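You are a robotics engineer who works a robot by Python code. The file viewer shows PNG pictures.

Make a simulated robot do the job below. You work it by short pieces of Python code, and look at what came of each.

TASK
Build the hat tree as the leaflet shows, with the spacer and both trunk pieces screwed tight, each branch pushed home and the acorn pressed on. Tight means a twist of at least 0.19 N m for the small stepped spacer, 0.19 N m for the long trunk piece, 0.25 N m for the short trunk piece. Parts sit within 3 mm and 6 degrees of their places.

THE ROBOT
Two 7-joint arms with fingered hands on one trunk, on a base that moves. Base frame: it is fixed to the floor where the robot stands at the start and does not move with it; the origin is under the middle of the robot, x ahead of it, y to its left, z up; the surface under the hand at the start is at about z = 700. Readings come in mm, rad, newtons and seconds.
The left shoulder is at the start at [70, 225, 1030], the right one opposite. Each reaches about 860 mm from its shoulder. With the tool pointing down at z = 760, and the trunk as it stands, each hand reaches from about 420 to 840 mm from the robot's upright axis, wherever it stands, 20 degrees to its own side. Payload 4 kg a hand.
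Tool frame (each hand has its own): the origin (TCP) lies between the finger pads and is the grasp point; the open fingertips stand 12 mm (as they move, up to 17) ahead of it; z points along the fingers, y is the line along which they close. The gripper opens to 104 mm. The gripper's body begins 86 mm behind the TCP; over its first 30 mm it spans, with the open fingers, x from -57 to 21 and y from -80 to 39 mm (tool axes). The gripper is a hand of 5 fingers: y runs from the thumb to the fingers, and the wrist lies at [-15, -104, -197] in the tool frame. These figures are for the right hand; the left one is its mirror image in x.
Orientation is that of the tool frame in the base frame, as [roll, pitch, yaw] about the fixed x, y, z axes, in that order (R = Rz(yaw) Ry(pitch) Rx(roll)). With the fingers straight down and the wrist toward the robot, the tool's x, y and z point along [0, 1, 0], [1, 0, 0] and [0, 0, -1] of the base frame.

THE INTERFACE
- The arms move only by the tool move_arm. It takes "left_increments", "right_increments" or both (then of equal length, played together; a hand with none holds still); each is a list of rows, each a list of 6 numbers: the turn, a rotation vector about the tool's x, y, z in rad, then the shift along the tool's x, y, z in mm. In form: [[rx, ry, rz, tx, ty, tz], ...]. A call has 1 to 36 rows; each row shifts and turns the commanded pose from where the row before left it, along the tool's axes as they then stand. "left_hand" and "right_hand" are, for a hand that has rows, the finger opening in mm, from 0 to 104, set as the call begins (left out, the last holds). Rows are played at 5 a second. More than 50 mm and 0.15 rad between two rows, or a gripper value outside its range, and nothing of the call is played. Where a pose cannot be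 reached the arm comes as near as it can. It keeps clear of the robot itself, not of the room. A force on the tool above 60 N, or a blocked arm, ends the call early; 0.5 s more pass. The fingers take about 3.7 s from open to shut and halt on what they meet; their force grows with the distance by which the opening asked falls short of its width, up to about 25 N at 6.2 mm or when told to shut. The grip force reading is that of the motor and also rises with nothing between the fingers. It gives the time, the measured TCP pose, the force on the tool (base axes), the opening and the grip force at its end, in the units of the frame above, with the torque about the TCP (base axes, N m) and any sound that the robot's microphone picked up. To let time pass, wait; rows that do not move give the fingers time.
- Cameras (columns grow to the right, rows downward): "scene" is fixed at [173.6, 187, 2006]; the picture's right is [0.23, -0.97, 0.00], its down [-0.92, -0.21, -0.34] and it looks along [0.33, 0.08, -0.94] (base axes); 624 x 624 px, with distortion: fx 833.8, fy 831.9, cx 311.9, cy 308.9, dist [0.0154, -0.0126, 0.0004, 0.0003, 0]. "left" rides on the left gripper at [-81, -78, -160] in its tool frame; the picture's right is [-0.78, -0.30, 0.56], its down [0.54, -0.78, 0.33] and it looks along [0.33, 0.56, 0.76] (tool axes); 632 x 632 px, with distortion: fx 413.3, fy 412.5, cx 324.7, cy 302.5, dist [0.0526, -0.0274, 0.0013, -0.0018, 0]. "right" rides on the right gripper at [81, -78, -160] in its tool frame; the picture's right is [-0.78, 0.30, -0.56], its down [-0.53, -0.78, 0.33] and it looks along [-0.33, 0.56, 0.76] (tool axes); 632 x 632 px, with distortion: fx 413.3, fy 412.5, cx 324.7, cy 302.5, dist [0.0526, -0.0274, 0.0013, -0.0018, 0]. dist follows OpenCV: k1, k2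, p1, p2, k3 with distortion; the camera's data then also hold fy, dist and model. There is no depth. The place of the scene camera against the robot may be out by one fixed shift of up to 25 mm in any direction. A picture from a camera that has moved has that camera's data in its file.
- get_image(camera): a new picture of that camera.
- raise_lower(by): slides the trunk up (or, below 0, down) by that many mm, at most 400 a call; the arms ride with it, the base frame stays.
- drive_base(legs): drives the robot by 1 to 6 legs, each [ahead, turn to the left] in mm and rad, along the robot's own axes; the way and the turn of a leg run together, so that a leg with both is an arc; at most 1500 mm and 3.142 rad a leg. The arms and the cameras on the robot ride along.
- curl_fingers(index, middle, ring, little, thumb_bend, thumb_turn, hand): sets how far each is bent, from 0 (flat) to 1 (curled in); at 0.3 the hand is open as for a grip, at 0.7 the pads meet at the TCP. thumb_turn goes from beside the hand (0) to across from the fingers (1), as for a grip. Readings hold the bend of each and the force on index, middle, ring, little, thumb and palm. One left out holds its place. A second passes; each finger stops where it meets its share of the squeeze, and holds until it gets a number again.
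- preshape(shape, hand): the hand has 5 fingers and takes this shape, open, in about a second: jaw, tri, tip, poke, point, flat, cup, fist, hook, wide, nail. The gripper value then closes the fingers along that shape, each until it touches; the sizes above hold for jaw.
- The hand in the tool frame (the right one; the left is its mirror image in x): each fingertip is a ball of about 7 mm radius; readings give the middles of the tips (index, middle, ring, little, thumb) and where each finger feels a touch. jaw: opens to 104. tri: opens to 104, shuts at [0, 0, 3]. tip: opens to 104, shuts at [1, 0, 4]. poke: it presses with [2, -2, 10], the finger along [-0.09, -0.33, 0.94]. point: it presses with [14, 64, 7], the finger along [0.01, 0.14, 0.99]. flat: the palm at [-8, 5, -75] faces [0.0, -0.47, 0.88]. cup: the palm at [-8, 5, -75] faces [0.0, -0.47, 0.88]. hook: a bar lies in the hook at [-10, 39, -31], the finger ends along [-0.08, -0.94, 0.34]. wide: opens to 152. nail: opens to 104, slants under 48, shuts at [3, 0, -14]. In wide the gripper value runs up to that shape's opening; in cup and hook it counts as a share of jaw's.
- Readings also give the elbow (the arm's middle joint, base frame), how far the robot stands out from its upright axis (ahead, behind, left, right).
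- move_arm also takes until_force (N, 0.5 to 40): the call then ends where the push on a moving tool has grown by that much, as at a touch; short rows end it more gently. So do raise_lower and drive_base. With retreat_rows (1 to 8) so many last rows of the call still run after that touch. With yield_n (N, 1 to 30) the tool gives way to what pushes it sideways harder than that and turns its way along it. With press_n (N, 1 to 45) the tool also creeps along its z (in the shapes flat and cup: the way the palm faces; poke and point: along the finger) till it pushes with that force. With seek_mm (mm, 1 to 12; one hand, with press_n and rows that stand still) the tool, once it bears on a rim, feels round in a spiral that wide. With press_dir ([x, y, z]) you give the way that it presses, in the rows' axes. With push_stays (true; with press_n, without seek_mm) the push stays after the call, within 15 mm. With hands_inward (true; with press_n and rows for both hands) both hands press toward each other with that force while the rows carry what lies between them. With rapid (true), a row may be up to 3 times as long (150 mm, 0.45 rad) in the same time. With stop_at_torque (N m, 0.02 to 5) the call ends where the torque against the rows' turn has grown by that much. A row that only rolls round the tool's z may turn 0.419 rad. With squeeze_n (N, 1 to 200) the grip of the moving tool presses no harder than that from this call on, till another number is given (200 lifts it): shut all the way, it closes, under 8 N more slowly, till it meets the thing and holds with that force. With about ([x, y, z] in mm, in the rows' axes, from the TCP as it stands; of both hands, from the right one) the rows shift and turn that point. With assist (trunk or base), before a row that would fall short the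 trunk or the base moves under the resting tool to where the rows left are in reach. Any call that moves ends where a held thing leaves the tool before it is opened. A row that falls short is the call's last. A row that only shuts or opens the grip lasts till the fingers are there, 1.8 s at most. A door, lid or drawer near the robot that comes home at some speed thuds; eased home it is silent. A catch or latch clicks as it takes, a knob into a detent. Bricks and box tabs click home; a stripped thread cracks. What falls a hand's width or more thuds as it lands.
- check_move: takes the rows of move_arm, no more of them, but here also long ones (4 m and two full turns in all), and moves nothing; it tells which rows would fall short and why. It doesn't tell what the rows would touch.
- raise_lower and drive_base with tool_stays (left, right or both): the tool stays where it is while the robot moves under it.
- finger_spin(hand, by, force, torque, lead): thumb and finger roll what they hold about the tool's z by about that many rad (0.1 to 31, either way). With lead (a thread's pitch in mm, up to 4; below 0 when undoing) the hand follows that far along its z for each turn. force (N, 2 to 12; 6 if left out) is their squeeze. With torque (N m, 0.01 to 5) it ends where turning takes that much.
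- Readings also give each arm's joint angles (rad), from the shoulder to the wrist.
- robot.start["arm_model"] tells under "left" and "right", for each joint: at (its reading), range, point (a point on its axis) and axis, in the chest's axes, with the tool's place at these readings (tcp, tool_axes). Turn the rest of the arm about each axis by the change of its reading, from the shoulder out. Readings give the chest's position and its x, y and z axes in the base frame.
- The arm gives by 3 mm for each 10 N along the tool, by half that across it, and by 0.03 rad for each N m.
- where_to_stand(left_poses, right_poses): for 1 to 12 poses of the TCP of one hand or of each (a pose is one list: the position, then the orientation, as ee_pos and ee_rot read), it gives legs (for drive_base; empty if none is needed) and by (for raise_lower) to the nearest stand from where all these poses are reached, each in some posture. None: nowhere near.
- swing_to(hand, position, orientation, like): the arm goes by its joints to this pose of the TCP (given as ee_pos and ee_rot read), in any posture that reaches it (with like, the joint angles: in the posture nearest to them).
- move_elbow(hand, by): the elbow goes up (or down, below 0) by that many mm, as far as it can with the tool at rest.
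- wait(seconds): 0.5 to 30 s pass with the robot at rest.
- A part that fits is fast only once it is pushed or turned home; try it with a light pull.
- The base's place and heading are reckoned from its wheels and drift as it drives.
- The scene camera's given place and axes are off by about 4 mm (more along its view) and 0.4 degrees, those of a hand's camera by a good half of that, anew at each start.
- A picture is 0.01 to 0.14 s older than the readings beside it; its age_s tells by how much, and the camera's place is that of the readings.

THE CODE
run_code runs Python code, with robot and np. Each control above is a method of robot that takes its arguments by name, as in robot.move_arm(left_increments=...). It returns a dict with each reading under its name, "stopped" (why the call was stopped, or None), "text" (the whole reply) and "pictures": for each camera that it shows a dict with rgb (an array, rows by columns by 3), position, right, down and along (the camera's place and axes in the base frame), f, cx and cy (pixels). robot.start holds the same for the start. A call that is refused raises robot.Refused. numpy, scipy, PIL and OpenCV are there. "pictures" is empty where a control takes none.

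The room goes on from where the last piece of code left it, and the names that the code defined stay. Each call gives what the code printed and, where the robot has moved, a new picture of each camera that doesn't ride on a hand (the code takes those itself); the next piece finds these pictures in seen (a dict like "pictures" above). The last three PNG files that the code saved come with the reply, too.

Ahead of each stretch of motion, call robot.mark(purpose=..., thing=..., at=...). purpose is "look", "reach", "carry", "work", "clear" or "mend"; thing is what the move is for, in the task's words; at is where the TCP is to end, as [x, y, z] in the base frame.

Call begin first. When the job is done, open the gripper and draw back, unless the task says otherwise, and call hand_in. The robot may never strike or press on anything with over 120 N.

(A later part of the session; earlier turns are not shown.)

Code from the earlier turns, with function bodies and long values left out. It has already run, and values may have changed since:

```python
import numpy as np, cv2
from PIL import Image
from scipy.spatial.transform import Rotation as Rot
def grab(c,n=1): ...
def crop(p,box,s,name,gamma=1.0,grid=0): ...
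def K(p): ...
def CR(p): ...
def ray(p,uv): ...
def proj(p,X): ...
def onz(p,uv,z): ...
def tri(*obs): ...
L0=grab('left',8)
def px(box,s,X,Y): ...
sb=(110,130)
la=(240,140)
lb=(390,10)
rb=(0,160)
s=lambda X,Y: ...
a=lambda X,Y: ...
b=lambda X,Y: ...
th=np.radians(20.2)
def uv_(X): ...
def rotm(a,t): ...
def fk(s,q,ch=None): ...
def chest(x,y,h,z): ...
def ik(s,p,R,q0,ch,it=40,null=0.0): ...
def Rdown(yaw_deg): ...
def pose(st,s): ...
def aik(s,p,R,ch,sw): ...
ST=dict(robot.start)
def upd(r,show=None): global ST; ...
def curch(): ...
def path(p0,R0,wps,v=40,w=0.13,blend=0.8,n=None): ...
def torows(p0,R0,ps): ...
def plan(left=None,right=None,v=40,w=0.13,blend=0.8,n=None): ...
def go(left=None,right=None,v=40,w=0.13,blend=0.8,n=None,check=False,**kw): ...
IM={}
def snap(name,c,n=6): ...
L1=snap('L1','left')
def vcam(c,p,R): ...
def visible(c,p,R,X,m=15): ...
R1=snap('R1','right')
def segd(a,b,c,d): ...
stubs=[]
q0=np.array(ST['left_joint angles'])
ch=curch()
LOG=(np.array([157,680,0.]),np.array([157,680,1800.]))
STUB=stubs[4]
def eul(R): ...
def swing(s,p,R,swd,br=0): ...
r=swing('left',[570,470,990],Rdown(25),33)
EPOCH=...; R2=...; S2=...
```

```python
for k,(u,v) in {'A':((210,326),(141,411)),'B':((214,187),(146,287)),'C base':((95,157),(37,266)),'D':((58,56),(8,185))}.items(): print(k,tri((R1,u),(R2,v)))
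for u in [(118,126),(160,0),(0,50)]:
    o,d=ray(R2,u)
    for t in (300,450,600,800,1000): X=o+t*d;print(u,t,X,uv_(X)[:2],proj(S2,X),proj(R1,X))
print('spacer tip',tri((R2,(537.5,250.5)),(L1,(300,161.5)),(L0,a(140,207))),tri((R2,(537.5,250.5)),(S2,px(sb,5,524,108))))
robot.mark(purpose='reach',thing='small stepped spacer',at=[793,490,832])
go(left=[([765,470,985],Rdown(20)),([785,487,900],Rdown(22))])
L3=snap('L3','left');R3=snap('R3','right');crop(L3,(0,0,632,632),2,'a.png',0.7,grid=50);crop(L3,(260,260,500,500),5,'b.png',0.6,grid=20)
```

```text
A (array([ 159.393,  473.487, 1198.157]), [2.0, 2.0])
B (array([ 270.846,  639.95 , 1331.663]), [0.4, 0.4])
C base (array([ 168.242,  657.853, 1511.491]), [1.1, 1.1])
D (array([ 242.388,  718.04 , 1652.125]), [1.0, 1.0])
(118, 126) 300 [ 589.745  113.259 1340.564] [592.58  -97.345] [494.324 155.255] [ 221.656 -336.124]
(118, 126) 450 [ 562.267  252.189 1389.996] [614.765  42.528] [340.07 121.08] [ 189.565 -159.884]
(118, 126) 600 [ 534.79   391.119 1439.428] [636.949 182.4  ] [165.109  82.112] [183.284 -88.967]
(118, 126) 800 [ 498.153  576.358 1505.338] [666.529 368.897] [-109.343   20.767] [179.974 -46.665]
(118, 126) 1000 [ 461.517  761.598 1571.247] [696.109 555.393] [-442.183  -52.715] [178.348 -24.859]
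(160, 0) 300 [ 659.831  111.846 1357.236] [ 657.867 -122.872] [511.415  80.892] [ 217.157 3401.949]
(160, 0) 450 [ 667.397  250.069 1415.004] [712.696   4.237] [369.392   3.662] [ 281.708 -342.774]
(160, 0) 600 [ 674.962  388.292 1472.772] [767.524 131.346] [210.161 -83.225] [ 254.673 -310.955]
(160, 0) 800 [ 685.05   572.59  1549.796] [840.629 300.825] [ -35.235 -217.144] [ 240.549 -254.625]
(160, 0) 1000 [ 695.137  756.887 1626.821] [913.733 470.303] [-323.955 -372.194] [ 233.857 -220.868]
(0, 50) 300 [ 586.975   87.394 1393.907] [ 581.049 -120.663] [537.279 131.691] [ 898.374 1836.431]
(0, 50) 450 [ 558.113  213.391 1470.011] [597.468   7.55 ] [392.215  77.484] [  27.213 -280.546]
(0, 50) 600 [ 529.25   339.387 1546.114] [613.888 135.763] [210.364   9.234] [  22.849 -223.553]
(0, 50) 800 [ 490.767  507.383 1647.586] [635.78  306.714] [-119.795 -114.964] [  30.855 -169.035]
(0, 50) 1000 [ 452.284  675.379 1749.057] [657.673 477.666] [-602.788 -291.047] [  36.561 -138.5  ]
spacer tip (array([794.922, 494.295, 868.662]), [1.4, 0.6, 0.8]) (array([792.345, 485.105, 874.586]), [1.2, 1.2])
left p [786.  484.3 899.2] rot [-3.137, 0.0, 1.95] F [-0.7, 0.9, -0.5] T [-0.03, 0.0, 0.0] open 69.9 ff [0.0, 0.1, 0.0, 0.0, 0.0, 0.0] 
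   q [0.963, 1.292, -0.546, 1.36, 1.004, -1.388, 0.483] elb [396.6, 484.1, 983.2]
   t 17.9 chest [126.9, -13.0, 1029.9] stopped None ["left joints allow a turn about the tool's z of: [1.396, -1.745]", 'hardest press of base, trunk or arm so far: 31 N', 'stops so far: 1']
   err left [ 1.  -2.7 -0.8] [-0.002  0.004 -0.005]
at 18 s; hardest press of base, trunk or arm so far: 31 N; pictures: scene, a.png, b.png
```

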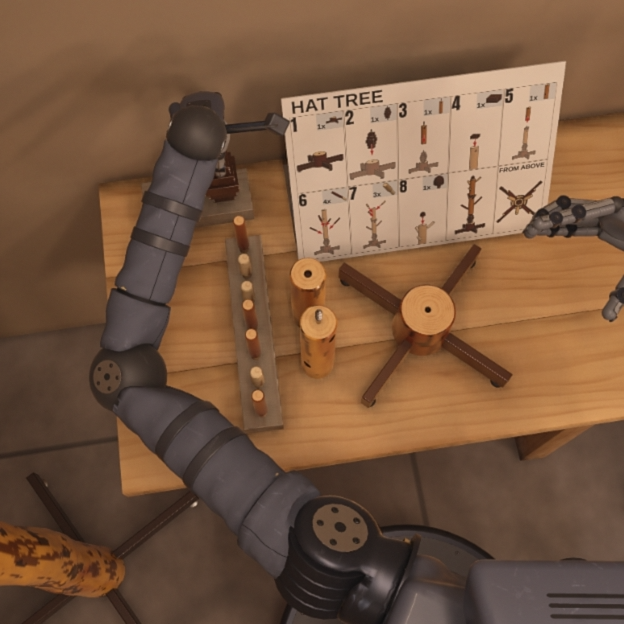

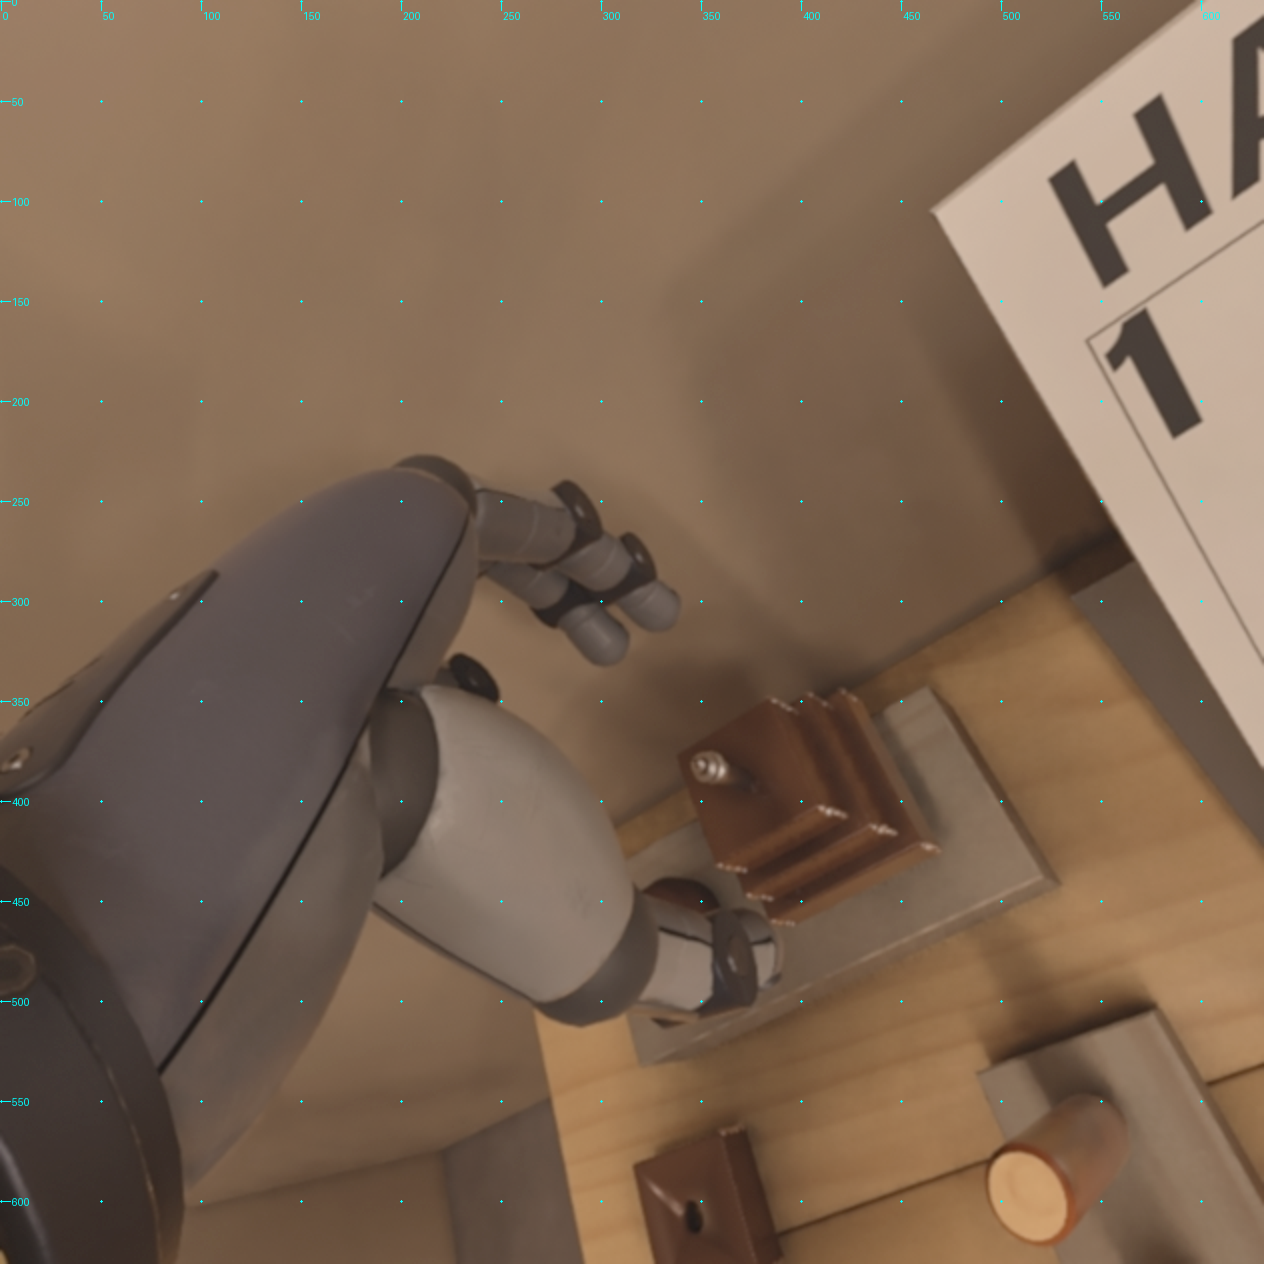

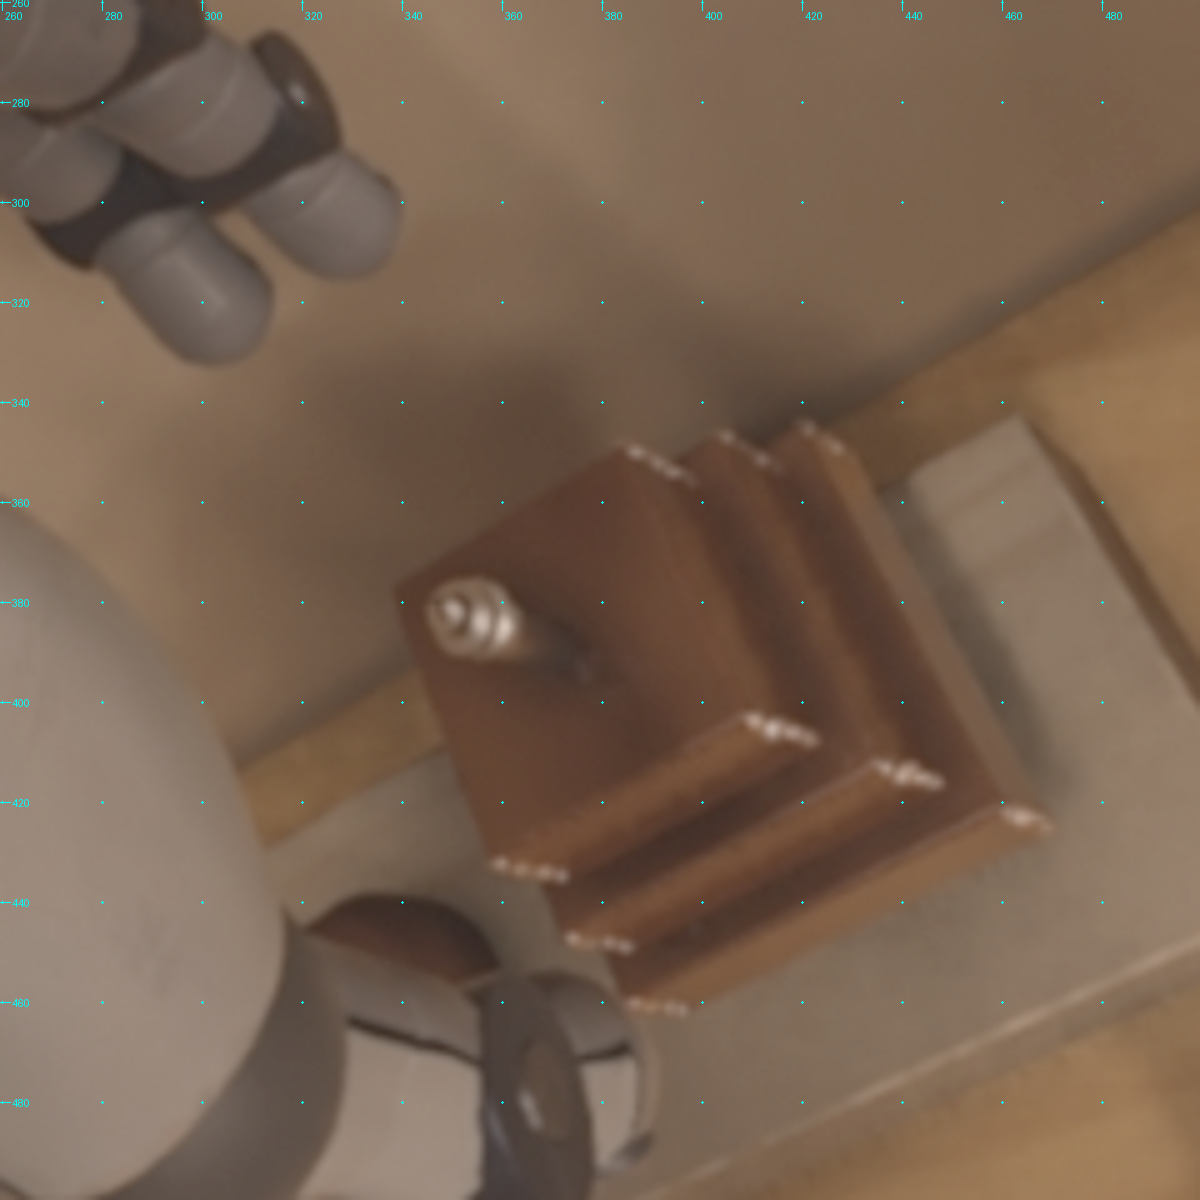

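```python
from scipy.optimize import least_squares
from scipy.sparse import lil_matrix
print([k for k in robot.get_image(camera='left')])
TP={}  # tie points: name -> {image: uv}
def addtp(n,**o): TP.setdefault(n,{}).update({k:np.array(v,float) for k,v in o.items()})
s=lambda X,Y:px(sb,5,X,Y); a=lambda X,Y:px(la,6,X,Y); b=lambda X,Y:px(lb,4,X,Y); r0=lambda X,Y:px(rb,4.5,X,Y); h=lambda X,Y:px((0,0),2,X,Y); l3=lambda X,Y:px((260,260),5,X,Y); s2=lambda X,Y:px((330,230),6,X,Y)
addtp('hub',S0=s2(587,479),L0=b(788,283),R0=r0(825,762))
addtp('short',S0=s(989,718),L0=b(117,578),L1=h(1023,333))
addtp('sptip',S0=s(524,108),L0=a(138,205),L3=l3(446,608))
addtp('spFL',S0=s(469,107),L0=a(136,298),L1=h(593,355),L3=l3(392,588))
addtp('spFR',S0=s(581,90),L0=a(214,189),L1=h(631,313),L3=l3(619,441))
addtp('spNL',S0=s(482,204),L0=a(203,345),L3=l3(491,861))
addtp('spNR',S0=s(595,188),L0=a(283,228),L3=l3(741,714))
addtp('spmNL',S0=s(473,301),L0=a(313,483),L3=l3(626,1001))
addtp('spmNR',S0=s(638,279),L0=a(437,310),L3=l3(998,808))
addtp('colFL',S0=s(113,588),L0=a(284,1070),L2=h(527,1181),L3=h(633,1164))
addtp('b1',S0=s(645,451),L0=a(518,365),L1=h(748.5,407),L2=h(681,1112),L3=h(1028.5,1196))
addtp('b2',S0=s(669,639),L0=a(728,537),L1=h(825,487),L2=h(785,1233))
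addtp('b3',S0=s(684,776),L0=a(858,629),L1=h(878,537))
addtp('b4',S0=s(690,873),L0=a(919,644),L1=h(913,561))
addtp('b5',S0=s(705,1020),L0=a(1086,762),L1=h(987,630))
addtp('b6',S0=s(731,1206),L0=a(1355,977),L1=h(1090,733))
addtp('b7',S0=s(738,1327),L0=b(404,1221),L1=h(1181,808))
addtp('leafTL',S0=(281,98),L0=(260,59),L1=h(622,30),L2=h(514,635),L3=h(930,211))
def gray(p): return cv2.cvtColor(p['rgb'],cv2.COLOR_RGB2GRAY).astype(np.float32)
def ortho(p,O,U,V,nu,nv,col=False):
    g=np.stack(np.meshgrid(np.arange(nu),np.arange(nv)),-1).reshape(-1,2);X=O+g[:,:1]*U+g[:,1:]*V
    Xc=(X-p['position'])@CR(p);uv=proj(p,X).astype(np.float32);uv[(Xc[:,2]<=0)|(np.abs(Xc[:,:2]).max(1)>0.9*Xc[:,2])]=-10
    return cv2.remap(p['rgb'] if col else gray(p),uv[:,0].reshape(nv,nu),uv[:,1].reshape(nv,nu),cv2.INTER_CUBIC)
def planematch(tag,names,ref,O,U,V,nu,nv,hw=18,sr=16,n=40,thr=0.9,cams=None):
    cams=cams or IM
    Os={k:cv2.GaussianBlur(ortho(cams[k],O,U,V,nu,nv),(0,0),1.0) for k in names+[ref]}
    cs=cv2.goodFeaturesToTrack(Os[ref],n,0.01,25,blockSize=11)[:,0].astype(int);cnt={k:0 for k in names}
    for (x,y) in cs:
        m=hw+sr
        if x<m or y<m or x>=nu-m or y>=nv-m: continue
        T=Os[ref][y-hw:y+hw+1,x-hw:x+hw+1]
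        if T.min()<3: continue
        ob={}
        for k in names:
            C=cv2.matchTemplate(Os[k][y-m:y+m+1,x-m:x+m+1],T,cv2.TM_CCOEFF_NORMED);j,i=np.unravel_index(C.argmax(),C.shape)
            if C.max()<thr or min(i,j)==0 or max(i,j)==2*sr: continue
            dx=.5*(C[j,i-1]-C[j,i+1])/(C[j,i-1]-2*C[j,i]+C[j,i+1]);dy=.5*(C[j-1,i]-C[j+1,i])/(C[j-1,i]-2*C[j,i]+C[j+1,i])
            ob[k]=proj(cams[k],O+(x+i-sr+dx)*U+(y+j-sr+dy)*V);cnt[k]+=1
        if ob: ob[ref]=proj(cams[ref],O+x*U+y*V);addtp('%s_%d_%d'%(tag,x,y),**ob)
    print(tag,cnt);return Os
eu=np.array([np.cos(th),np.sin(th),0]);ev=np.array([-np.sin(th),np.cos(th),0]);ez=np.array([0,0,1.])
TL=np.array([856,400,955.]);BL=np.array([709,341,700.]);LV=(BL-TL)/np.linalg.norm(BL-TL);LU=np.array([157.4,-398.2,0]);LU/=np.linalg.norm(LU)
LEAF=(TL-30*LU-30*LV,LU,LV,490,360)
Os=planematch('lf',['S0','L0','L1','L2','R2'],'R0',*LEAF,n=70)
Ot=planematch('tb',['L0','L1','R0'],'S2',1000*eu+400*ev+700*ez,-ev,-eu,900,600,hw=28,sr=20,n=300,thr=0.93)
for k in [k for k in TP if k.startswith('tb')]: del TP[k]
Image.fromarray(np.clip(np.vstack([np.hstack([Os[k] for k in('R0','S0','L0')]),np.hstack([Os[k] for k in('L1','L2','R2')])]),0,255).astype(np.uint8)).save('a.png')
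crop(R3,(480,150,632,320),7,'b.png',0.7,grid=20)
p,R=pose(ST,'left');print(ST['left_fingertips'],proj(L3,np.array(ST['left_fingertips'])@R.T+p))
```

```text
['stopped', 'text', 'taken', 'pictures']
lf {'S0': 25, 'L0': 23, 'L1': 19, 'L2': 24, 'R2': 2}
tb {'L0': 1, 'L1': 1, 'R0': 20}
[[-8.4, 42.4, 3.1], [9.0, 42.1, 4.6], [24.9, -6.9, -55.0], [35.4, -8.3, -60.5], [-0.1, -42.6, 2.8]] [[325.443 304.099]
 [301.835 322.862]
 [206.725 404.723]
 [175.419 419.466]
 [371.222 478.192]]
at 18 s; hardest press of base, trunk or arm so far: 31 N; pictures: a.png, b.png
```

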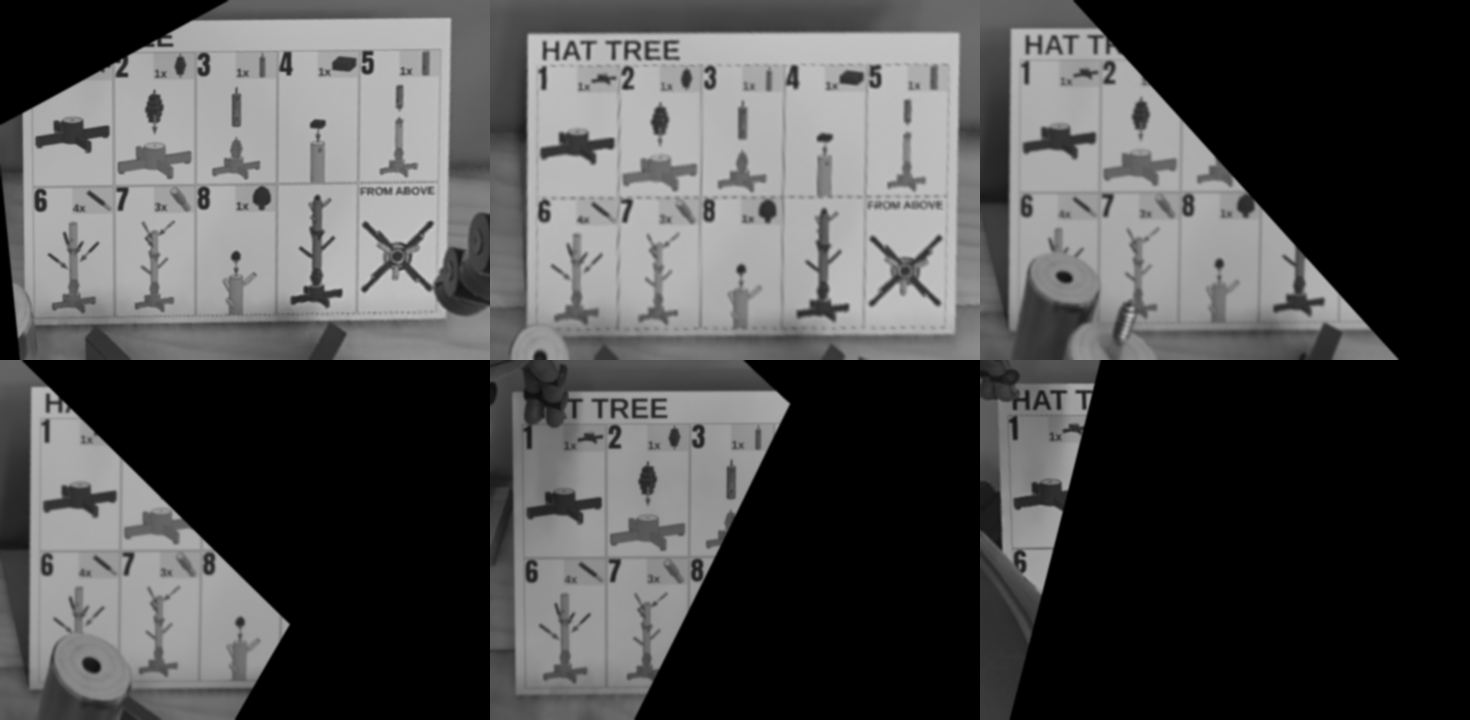

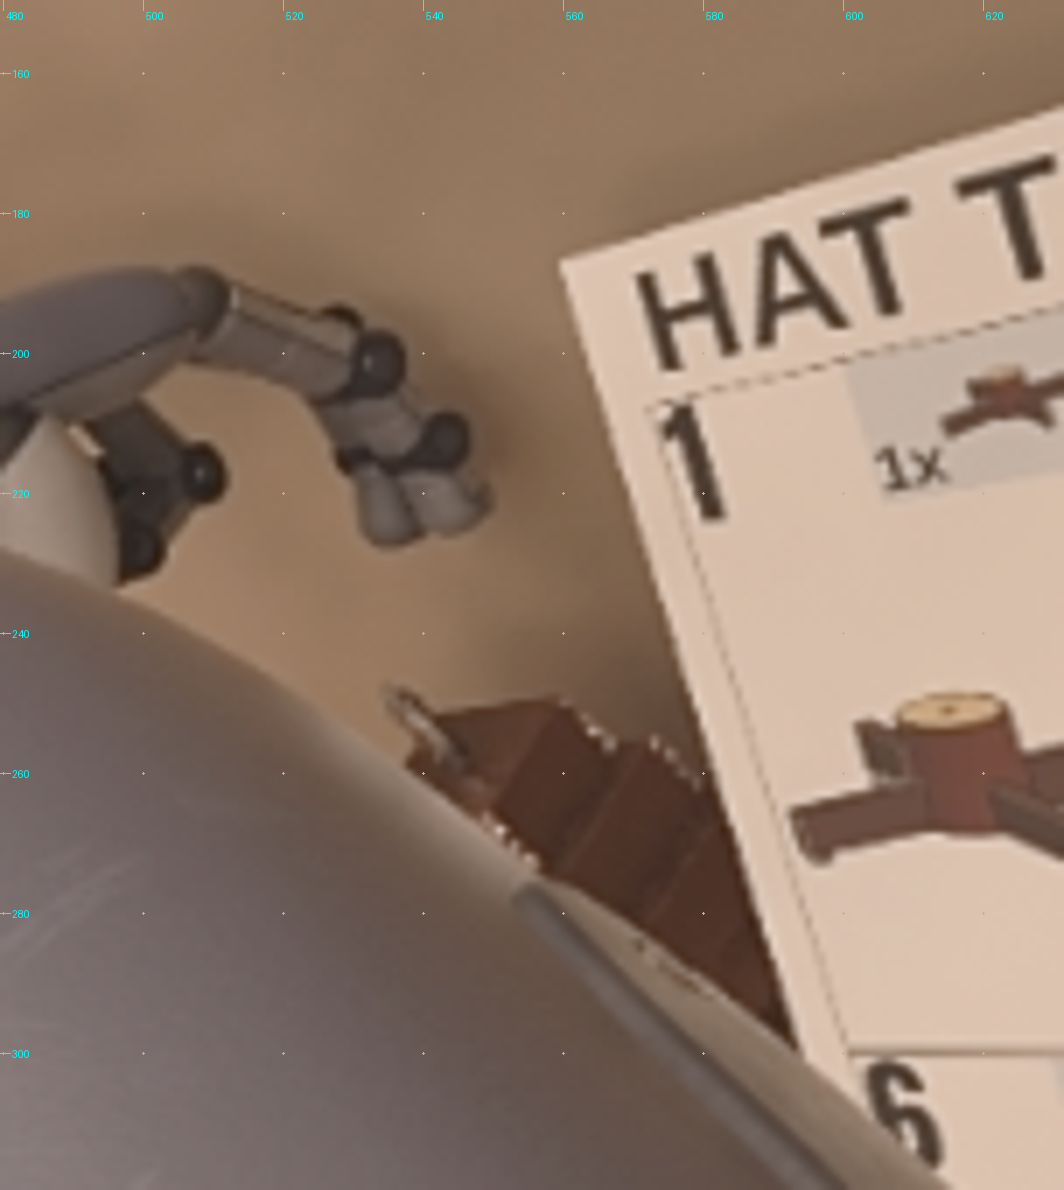

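```python
for nme in IM:
    c=IM[nme]['cam']
    if c!='scene':
        pp,R=pose(IM[nme]['st'],c);print(nme,R.T@(IM[nme]['position']-pp),Rot.from_matrix(R.T@CR(IM[nme])).as_rotvec())
r3=lambda X,Y:px((480,150),7,X,Y)
addtp('leafTL',R2=r3(558,260));addtp('sptip',R2=r3(388,688));addtp('spFR',R2=r3(556,697))
def rv(v): return cv2.Rodrigues(np.asarray(v,float))[0]
def pj(p,Xc):
    x=Xc[...,0]/Xc[...,2];y=Xc[...,1]/Xc[...,2];k1,k2,p1,p2,k3=p['dist'];r2=x*x+y*y;f=1+k1*r2+k2*r2*r2
    return np.stack([p['cx']+p['f']*(x*f+2*p1*x*y+p2*(r2+2*x*x)),p['cy']+p['fy']*(y*f+p1*(r2+2*y*y)+2*p2*x*y)],-1)
CAL={'scene':np.zeros(6),'left':np.zeros(6),'right':np.zeros(6)};EP={};DI={};XP={}
KN=[]  # known points (in the epoch's reading frame): image, X, uv, sigma px
def tipw(st,s,i): p,R=pose(st,s);return p+R@np.array(st[s+'_fingertips'][i])
KN+=[('L3',tipw(ST,'left',0),l3(346,223),1.6),('L3',tipw(ST,'left',1),l3(213,305),1.6),('R2',tipw(ST,'left',0),(543.3,221),1.5),('R2',tipw(ST,'left',1),(535,223.3),1.5)]
def campose(p,cal,di=None,ep=None):
    C=CR(p);o=np.array(p['position'],float);d=cal[p['cam']]
    o=o+C@d[:3];C=C@rv(d[3:]/1000)
    if p['cam']!='scene':
        if di is not None: o=o+di[:3];C=rv(di[3:]/1000)@C
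        if ep is not None: Rz=rv([0,0,ep[2]/1000]);o=Rz@o+[ep[0],ep[1],0];C=Rz@C
    return o,C
def cc(n,own=True):
    p=dict(IM[n]);o,C=campose(p,CAL,DI.get(n) if own else None,EP.get(p['epoch']) if p['epoch']!=EPOCH else None)
    p.update(position=o,right=C[:,0],down=C[:,1],along=C[:,2]);return p
def bundle(verbose=True):
    names=[k for k in TP if len(TP[k])>=2];ims=sorted({i for k in names for i in TP[k]}|{k[0] for k in KN});him=[i for i in ims if IM[i]['cam']!='scene']
    eps=sorted({IM[i]['epoch'] for i in him}-{EPOCH})
    X0=np.array([XP[k] if k in XP else tri(*[(cc(i),u) for i,u in TP[k].items()])[0] for k in names])
    x0=np.r_[CAL['scene'],CAL['left'],CAL['right'],np.concatenate([DI.get(i,np.zeros(6)) for i in him]),np.concatenate([EP.get(e,np.zeros(3)) for e in eps]+[[]]),X0.ravel()]
    npar=len(x0)-X0.size
    sig=np.r_[[15]*3+[7]*3,([2.5]*3+[4]*3)*2,([0.5]*3+[1.3]*3)*len(him),[4,4,10]*len(eps)]
    ob={i:(np.array([j for j,k in enumerate(names) if i in TP[k]],int),np.array([TP[k][i] for k in names if i in TP[k]]).reshape(-1,2),np.array([0.25 if k.startswith('lf') else 0.45 for k in names if i in TP[k]])) for i in ims}
    def unp(x):
        return {'scene':x[:6],'left':x[6:12],'right':x[12:18]},{i:x[18+6*j:24+6*j] for j,i in enumerate(him)},{e:x[18+6*len(him)+3*j:21+6*len(him)+3*j] for j,e in enumerate(eps)},x[npar:].reshape(-1,3)
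    def res(x,det=False):
        cal,di,ep,X=unp(x);out=[x[:npar]/sig];D={}
        for i in ims:
            o,C=campose(IM[i],cal,di.get(i),ep.get(IM[i]['epoch']));j,u,sg=ob[i]
            e=pj(IM[i],(X[j]-o)@C)-u;D[i]=e;e=e/sg[:,None];n=np.linalg.norm(e,axis=1,keepdims=True);out.append((e/(1+(n/2.5)**2)**.25).ravel())
        for i,Xk,u,sg in KN:
            o,C=campose(IM[i],cal);out.append((pj(IM[i],(Xk-o)@C)-u)/sg)
        return D if det else np.concatenate(out)
    sol=least_squares(res,x0,method='lm',max_nfev=20*len(x0),x_scale=1.0,diff_step=None) if False else least_squares(res,x0,max_nfev=15)
    cal,di,ep,X=unp(sol.x);CAL.update(cal);DI.update(di);EP.update(ep);XP.update(dict(zip(names,X)))
    sd=np.sqrt(np.diag(np.linalg.inv(sol.jac.T@sol.jac)))
    for j,c in enumerate(('scene','left','right')): print(c,CAL[c].round(1),'+-',sd[6*j:6*j+6].round(1))
    print('EP',EP);D=res(sol.x,True)
    for i in ims:
        if len(D[i]) and verbose:
            n=np.linalg.norm(D[i],axis=1);print(i,len(n),'rms %.2f'%np.sqrt((n**2).mean()),'max',names[ob[i][0][n.argmax()]],n.max().round(1),DI.get(i,np.zeros(1)).round(1))
bundle()
for k in XP:
    if not k.startswith('lf'): print(k,XP[k].round(1))
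```

```text
L0 [ -81.999  -76.51  -157.091] [-0.676 -0.671 -2.506]
R0 [  79.877  -78.441 -161.295] [-0.677  0.673  2.506]
L1 [ -82.002  -77.02  -158.15 ] [-0.675 -0.672 -2.509]
R1 [  79.863  -78.36  -161.375] [-0.672  0.672  2.508]
L2 [ -80.667  -77.33  -160.116] [-0.673 -0.668 -2.507]
R2 [  81.154  -79.675 -159.616] [-0.673  0.673  2.505]
L3 [ -80.132  -75.725 -159.754] [-0.676 -0.673 -2.506]
R3 [  79.5    -79.167 -159.905] [-0.675  0.671  2.505]
scene [-10.6   4.3  14.8   5.8   1.4  -3.5] +- [3.5 3.5 3.  2.5 2.5 2. ]
left [-0.1  0.7 -2.6  1.9 -3.1 -4.5] +- [0.7 0.7 1.2 1.7 2.  1.7]
right [-0.4  2.   3.7 -2.   2.3  3.6] +- [1.4 1.2 0.9 2.  2.  1.8]
EP {0: array([-4.644,  1.548, -3.54 ])}
L0 41 rms 0.27 max leafTL 1.0 [-0.1  0.1  0.5  0.1 -0.8 -0.5]
L1 30 rms 0.32 max spFR 1.0 [ 0.1 -0.1 -0.4  0.4  0.6  0.2]
L2 28 rms 0.26 max leafTL 0.9 [ 0.3 -0.3 -0.1 -0.3 -1.  -0.1]
L3 10 rms 0.25 max spFR 0.5 [-0.2  0.2  0.1 -0.4  0.5  0.5]
R0 34 rms 0.09 max lf_87_149 0.2 [-0.   0.  -0.1  0.   0.4  0.1]
R2 5 rms 0.70 max spFR 1.1 [ 0.   0.1  0.   0.2  0.2 -0.4]
S0 43 rms 0.30 max sptip 0.9 [0.]
hub [640.7 123.2 794.1]
short [622.7 306.9 879.2]
sptip [791.7 493.3 873. ]
spFL [801.8 516.8 846.3]
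spFR [815.5 484.9 846.4]
spNL [769.  503.1 846.7]
spNR [782.7 471.3 847.6]
spmNL [756.3 508.8 802.1]
spmNR [777.6 458.7 801.7]
colFL [666.6 617.6 719. ]
b1 [700.6 433.  839.8]
b2 [657.  417.7 799.8]
b3 [615.2 402.1 796.9]
b4 [570.9 385.4 838.9]
b5 [526.9 369.4 839.7]
b6 [484.3 353.2 798.2]
b7 [440.2 337.1 840. ]
leafTL [845.9 398.7 964.7]
at 18 s; hardest press of base, trunk or arm so far: 31 N; pictures: none, as the robot has not moved
```

```python
for n in ('R2','R3'): print(IM[n]['position'],IM[n]['along'],IM[n]['st']['right_ee_pos'],IM[n]['st']['right_ee_rot'],IM[n]['st']['chest position'],IM[n]['st']['chest axes'])
g2,g3=gray(R2),gray(R3)
for box in [(0,200,250,440),(560,180,632,300),(0,0,170,140)]:
    print(cv2.phaseCorrelate(g2[box[1]:box[3],box[0]:box[2]].copy(),g3[box[1]:box[3],box[0]:box[2]].copy()))
for i in range(3):
    r=robot.get_image(camera='left');print(r['pictures']['left']['position'],r['taken'],r['text'])
print(L3['position'])
c=np.mean([XP[k] for k in('spFL','spFR','spNL','spNR')],0);d=XP['spFL']+XP['spFR']-XP['spNL']-XP['spNR'];e=XP['spmNL']-XP['spmNR']
print(c,np.degrees(np.arctan2(d[1],d[0])),np.degrees(np.arctan2(-e[0],e[1])),np.linalg.norm(d)/2,np.linalg.norm(e))
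```

```text
[ 644.7 -164.6 1241.7] [-0.204  0.95  -0.235] [578.5, 8.0, 1176.6] [1.266, -1.446, -1.972] [126.4, -12.7, 1029.9] [[0.9793, -0.2024, 0.0005], [0.2024, 0.9793, -0.0004], [-0.0004, 0.0004, 1.0]]
[ 645.2 -165.4 1241.3] [-0.205  0.95  -0.236] [578.3, 6.9, 1178.1] [1.255, -1.445, -1.961] [126.9, -13.0, 1029.9] [[0.9793, -0.2026, -0.0002], [0.2026, 0.9793, -0.0001], [0.0002, 0.0001, 1.0]]
((-0.12783094951244323, 0.23879788410776825), 0.9724092206319174)
((-0.8993029000241037, 0.0965628201457207), 0.910398523123176)
((-0.27727494850850576, 0.41973160593127545), 0.9759171054687029)
[ 746.   382.1 1059.3]  taken
[ 746.   382.1 1059.3]  taken
[ 746.   382.1 1059.3]  taken
[ 746.   382.1 1059.3]
[792.263 494.01  846.75 ] 22.58458840828646 23.002171469062585 35.51459638982966 54.4364685319639
at 18 s; hardest press of base, trunk or arm so far: 31 N; pictures: none, as the robot has not moved
```

```python
MOUNT={'left':(np.array([-80.8,-77.8,-159.8]),rv([-0.675,-0.6715,-2.5065])),'right':(np.array([80.8,-78.0,-160.]),rv([-0.675,0.6715,2.5065]))}
def camtcp(p):
    m,M=MOUNT[p['cam']];R=CR(p)@M.T;return np.array(p['position'])-R@m,R
def setpose(s,p,R): ST[s+'_ee_pos']=list(p);ST[s+'_ee_rot']=eul(R)
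def fuse(s,pic=None,w=0.6):
    if pic is None: pic=dict(robot.get_image(camera=s)['pictures'][s]);pic['cam']=s
    p,R=pose(ST,s);pc,Rc=camtcp(pic);dr=Rot.from_matrix(R.T@Rc).as_rotvec()
    setpose(s,p+w*(pc-p),R@rv(w*dr));return pose(ST,s)
pc,Rc=camtcp(L3)
for i in (0,1): KN[i]=(KN[i][0],pc+Rc@np.array(ST['left_fingertips'][i]),KN[i][2],1.3)
bundle(False)
c=np.mean([XP[k] for k in('spFL','spFR','spNL','spNR')],0);print(c,XP['sptip'],XP['hub'])
print(fuse('left',L3,0.8)[0])
gp=np.array([c[0],c[1],c[2]-7.5]);Rg=Rdown(22.8)
robot.mark(purpose='reach',thing='small stepped spacer',at=list(gp))
go(left=[(gp+[0,0,25],Rg),(gp,Rg)],v=25,left_hand=52)
L4=snap('L4','left');print(camtcp(L4)[0],ST['left_fingertips']);crop(L4,(220,240,460,500),5,'b.png',0.6,grid=20)
```

```text
scene [-10.5   3.   14.3   5.9   0.9  -3.2] +- [3.5 3.5 3.  2.5 2.5 2. ]
left [-1.2 -0.5 -2.3  1.8 -3.6 -4.1] +- [0.6 0.6 1.2 1.7 2.  1.7]
right [ 0.   0.8  3.9 -1.8  1.9  4.2] +- [1.4 1.2 0.9 2.  2.  1.8]
EP {0: array([-4.89 ,  1.788, -3.471])}
[793.481 494.875 847.468] [792.952 494.129 873.699] [641.782 124.021 794.643]
[787.467 485.508 899.251]
left p [793.6 499.5 839.8] rot [3.141, 0.0, 1.972] F [-0.4, -0.3, 0.4] T [0.02, -0.01, 0.04] open 51.2 ff [0.0, 0.0, 0.0, 0.0, 0.0, 0.0] 
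   q [0.852, 1.314, -0.613, 1.328, 1.023, -1.211, 0.538] elb [385.8, 485.5, 981.0]
   t 19.3 chest [126.8, -12.9, 1030.1] stopped None ["left joints allow a turn about the tool's z of: [1.222, -1.745]", 'hardest press of base, trunk or arm so far: 31 N', 'stops so far: 1']
   err left [ 0.119  4.625 -0.168] [ 0.    -0.001  0.003]
[793.371 498.585 838.861] [[-8.4, 33.4, 4.2], [9.4, 32.9, 4.5], [24.9, -6.9, -55.0], [36.0, -7.9, -62.1], [0.2, -34.5, 3.2]]
at 19 s; hardest press of base, trunk or arm so far: 31 N; pictures: scene, b.png
```

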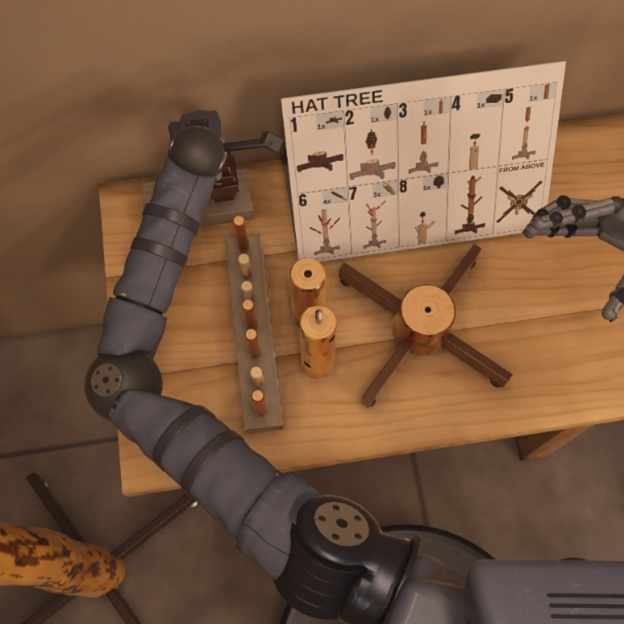

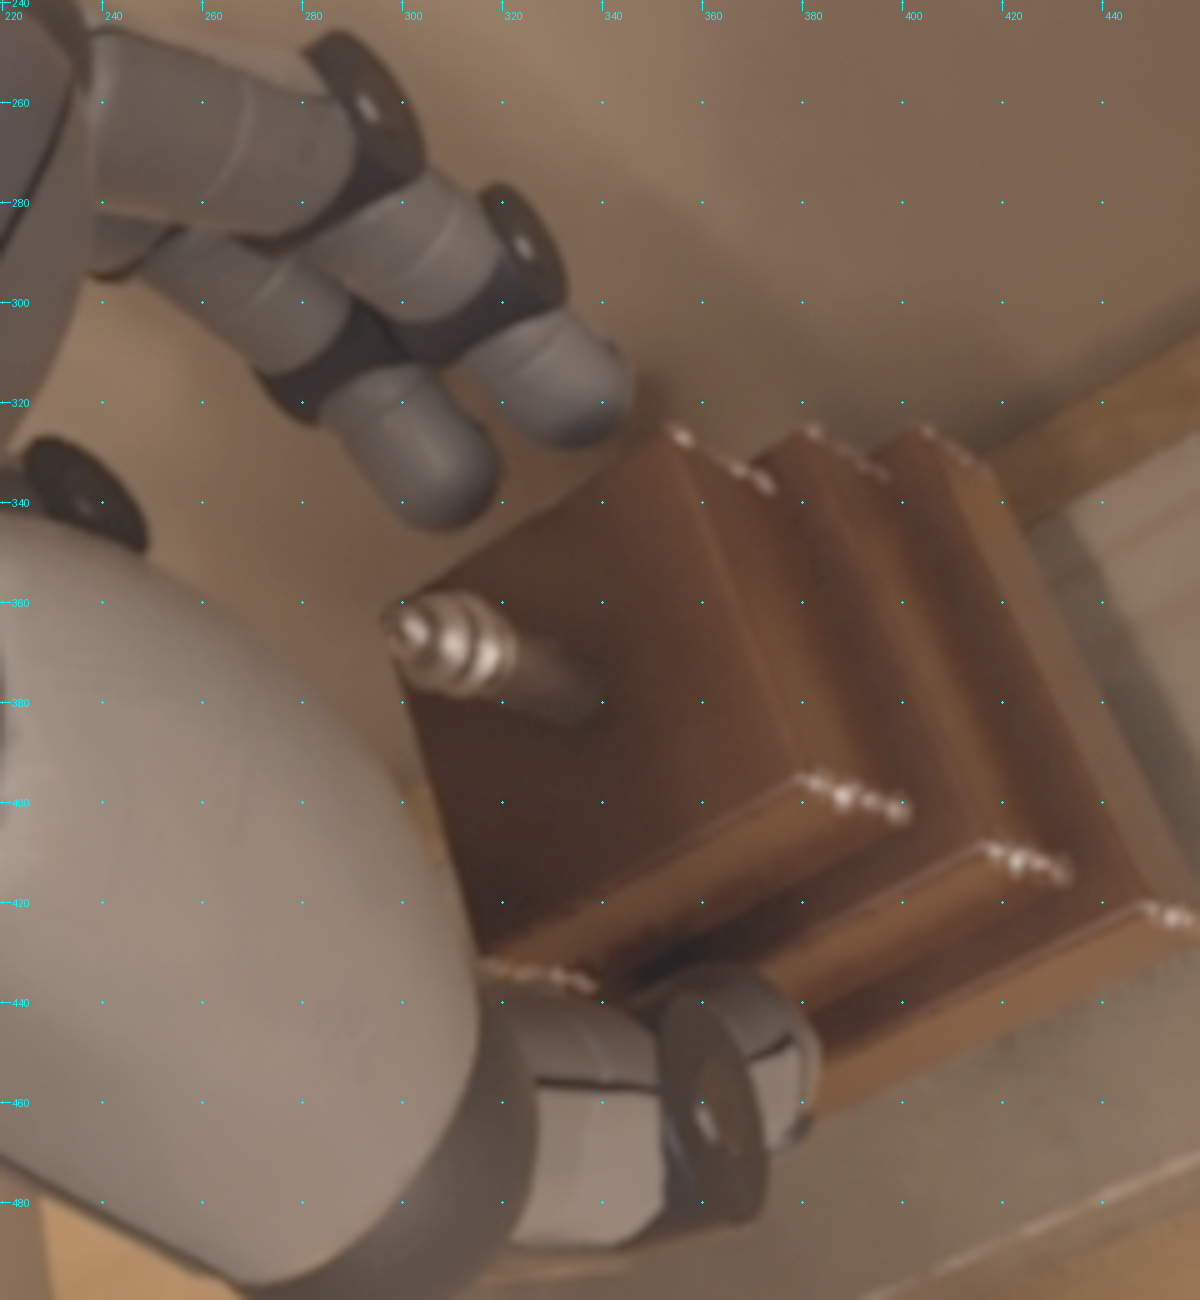

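```python
l4=lambda X,Y:px((220,240),5,X,Y)
addtp('spFL',L4=l4(380,612));addtp('spFR',L4=l4(666,422));addtp('spNL',L4=l4(480,962));addtp('spNR',L4=l4(797,775));addtp('spmNR',L4=l4(1139,903));addtp('sptip',L4=l4(401,627))
pc,Rc=camtcp(L4)
KN+=[('L4',pc+Rc@np.array(ST['left_fingertips'][0]),l4(577,389),1.3),('L4',pc+Rc@np.array(ST['left_fingertips'][1]),l4(441,472),1.3)]
bundle()
c=np.mean([XP[k] for k in('spFL','spFR','spNL','spNR')],0);print(c,Rc.T@(c-pc))
for k in('spFL','spFR','spNL','spNR','sptip','spmNR'):print(k,Rc.T@(XP[k]-pc))
R4=snap('R4','right');crop(R4,(480,170,632,320),7,'b.png',0.7,grid=20)
print(proj(cc('R4'),[tipw(ST,'left',0),tipw(ST,'left',1),XP['spFR']]))
```

```text
scene [-11.    2.6  14.    5.5   1.2  -3.5] +- [3.4 3.4 2.8 2.5 2.4 2. ]
left [-1.6 -0.3 -2.2  1.6 -2.9 -4.1] +- [0.5 0.5 1.1 1.6 1.9 1.6]
right [-0.2  0.7  3.7 -2.1  2.   4.1] +- [1.4 1.1 0.9 2.  2.  1.8]
EP {0: array([-4.95 ,  1.494, -3.139])}
L0 41 rms 0.28 max leafTL 1.0 [-0.2  0.2  0.5  0.1 -0.7 -0.5]
L1 30 rms 0.32 max lf_140_150 1.0 [ 0.1 -0.2 -0.4  0.3  0.7  0.2]
L2 28 rms 0.26 max leafTL 0.9 [ 0.2 -0.4 -0.3 -0.5 -0.8  0.1]
L3 10 rms 0.28 max spmNR 0.4 [-0.3  0.  -0.1 -0.6  0.4  0.6]
L4 6 rms 0.25 max spFR 0.4 [ 0.2  0.2  0.3  0.3  0.  -0.2]
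R0 34 rms 0.09 max lf_87_149 0.2 [ 0.   0.  -0.1 -0.   0.2  0.2]
R2 5 rms 0.80 max spFR 1.3 [ 0.   0.1  0.1  0.5  0.1 -0.4]
S0 43 rms 0.30 max sptip 0.9 [0.]
[793.294 495.06  847.074] [-3.242 -1.443 -8.202]
spFL [14.047 16.127 -7.943]
spFR [-20.788  16.726  -7.587]
spNL [ 14.231 -19.424  -8.108]
spNR [-20.458 -19.203  -9.171]
sptip [ -3.731  -2.342 -34.626]
spmNR [-29.783 -28.669  36.845]
[[562.073 244.816]
 [553.04  246.565]
 [559.567 247.655]]
at 19 s; hardest press of base, trunk or arm so far: 31 N; pictures: b.png
```

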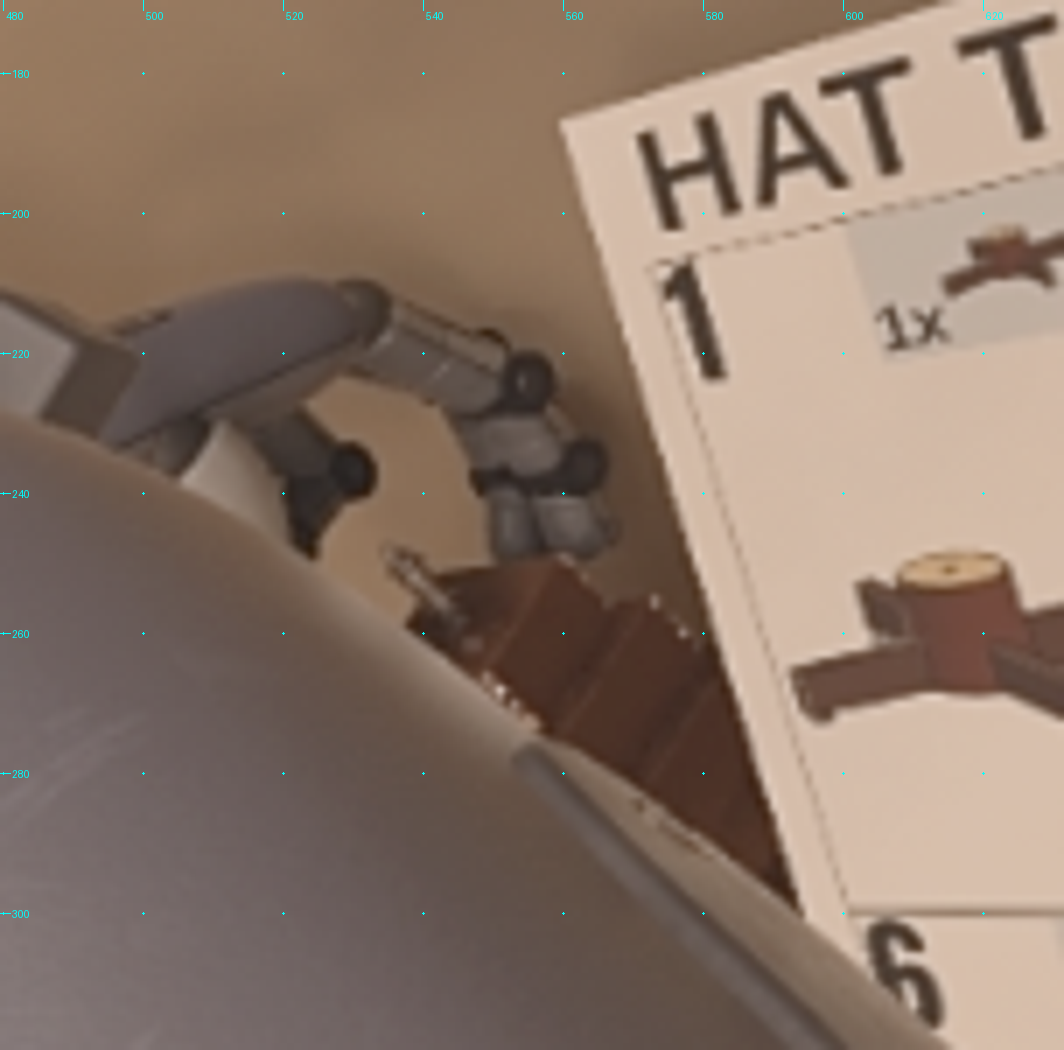

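```python
Z=[0.]*6
def mv(s,rows,**kw): return upd(robot.move_arm(**{s+'_increments':[[float(x) for x in r] for r in rows]},**kw),s)
mv('left',[[0,0,0,-3.2,-1.0,0],Z,Z,Z,Z],left_hand=0);print(ST['left_fingertips'],ST['left_grip_force'])
L5=snap('L5','left');crop(L5,(220,240,520,520),4,'a.png',0.6,grid=20)
robot.mark(purpose='carry',thing='small stepped spacer',at=[642,124,915])
mv('left',[[0,0,0,0,0,-d] for d in (5,10,14,14)]+[Z,Z],until_force=10)
L6=snap('L6','left');crop(L6,(220,240,520,520),4,'b.png',0.6,grid=20)
```

```text
left p [793.1 495.3 839.9] rot [-3.14, 0.0, 1.97] F [-0.6, -0.1, -0.4] T [0.0, 0.0, 0.02] open 29.9 ff [10.9, 10.6, 0.1, 0.0, 21.8, 0.0] 
   q [0.85, 1.314, -0.613, 1.342, 1.018, -1.215, 0.552] elb [385.0, 485.5, 979.0]
   t 20.7 chest [127.5, -12.1, 1030.3] stopped None ['left_mean force: [-0.04, -0.15, 0.16]', 'left_touch: [[-8.5, 17.7, 3.7], [9.6, 17.3, 2.9], -, -, [0.5, -17.8, 3.1]]', 'right_mean force: [0.04, 0.07, 0.0]', "left joints allow a turn about the tool's z of: [1.222, -1.745]", 'hardest press of base, trunk or arm so far: 31 N', 'stops so far: 1']
[[-9.0, 21.5, 4.1], [9.9, 21.7, 3.6], [24.6, -7.0, -59.5], [36.6, -8.2, -65.3], [0.2, -22.9, 2.5]] 25.4
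left p [792.2 494.2 881.8] rot [-3.139, 0.0, 1.971] F [0.1, 0.5, -3.6] T [-0.02, 0.0, 0.01] open 28.1 ff [12.0, 11.2, 0.0, 0.0, 23.2, 0.1] 
   q [0.944, 1.302, -0.585, 1.34, 1.005, -1.33, 0.51] elb [391.3, 484.1, 985.2]
   t 23.7 chest [127.9, -11.7, 1030.3] stopped None ['left_mean force: [0.05, -0.28, -3.85]', 'left_touch: [[-8.3, 17.9, 4.5], [9.1, 17.9, 3.9], -, -, [-1.0, -18.0, 2.8]]', 'right_mean force: [-0.16, -0.01, -0.18]', "left joints allow a turn about the tool's z of: [1.222, -1.745]", 'hardest press of base, trunk or arm so far: 31 N', 'stops so far: 1']
at 24 s; hardest press of base, trunk or arm so far: 31 N; pictures: scene, a.png, b.png
```

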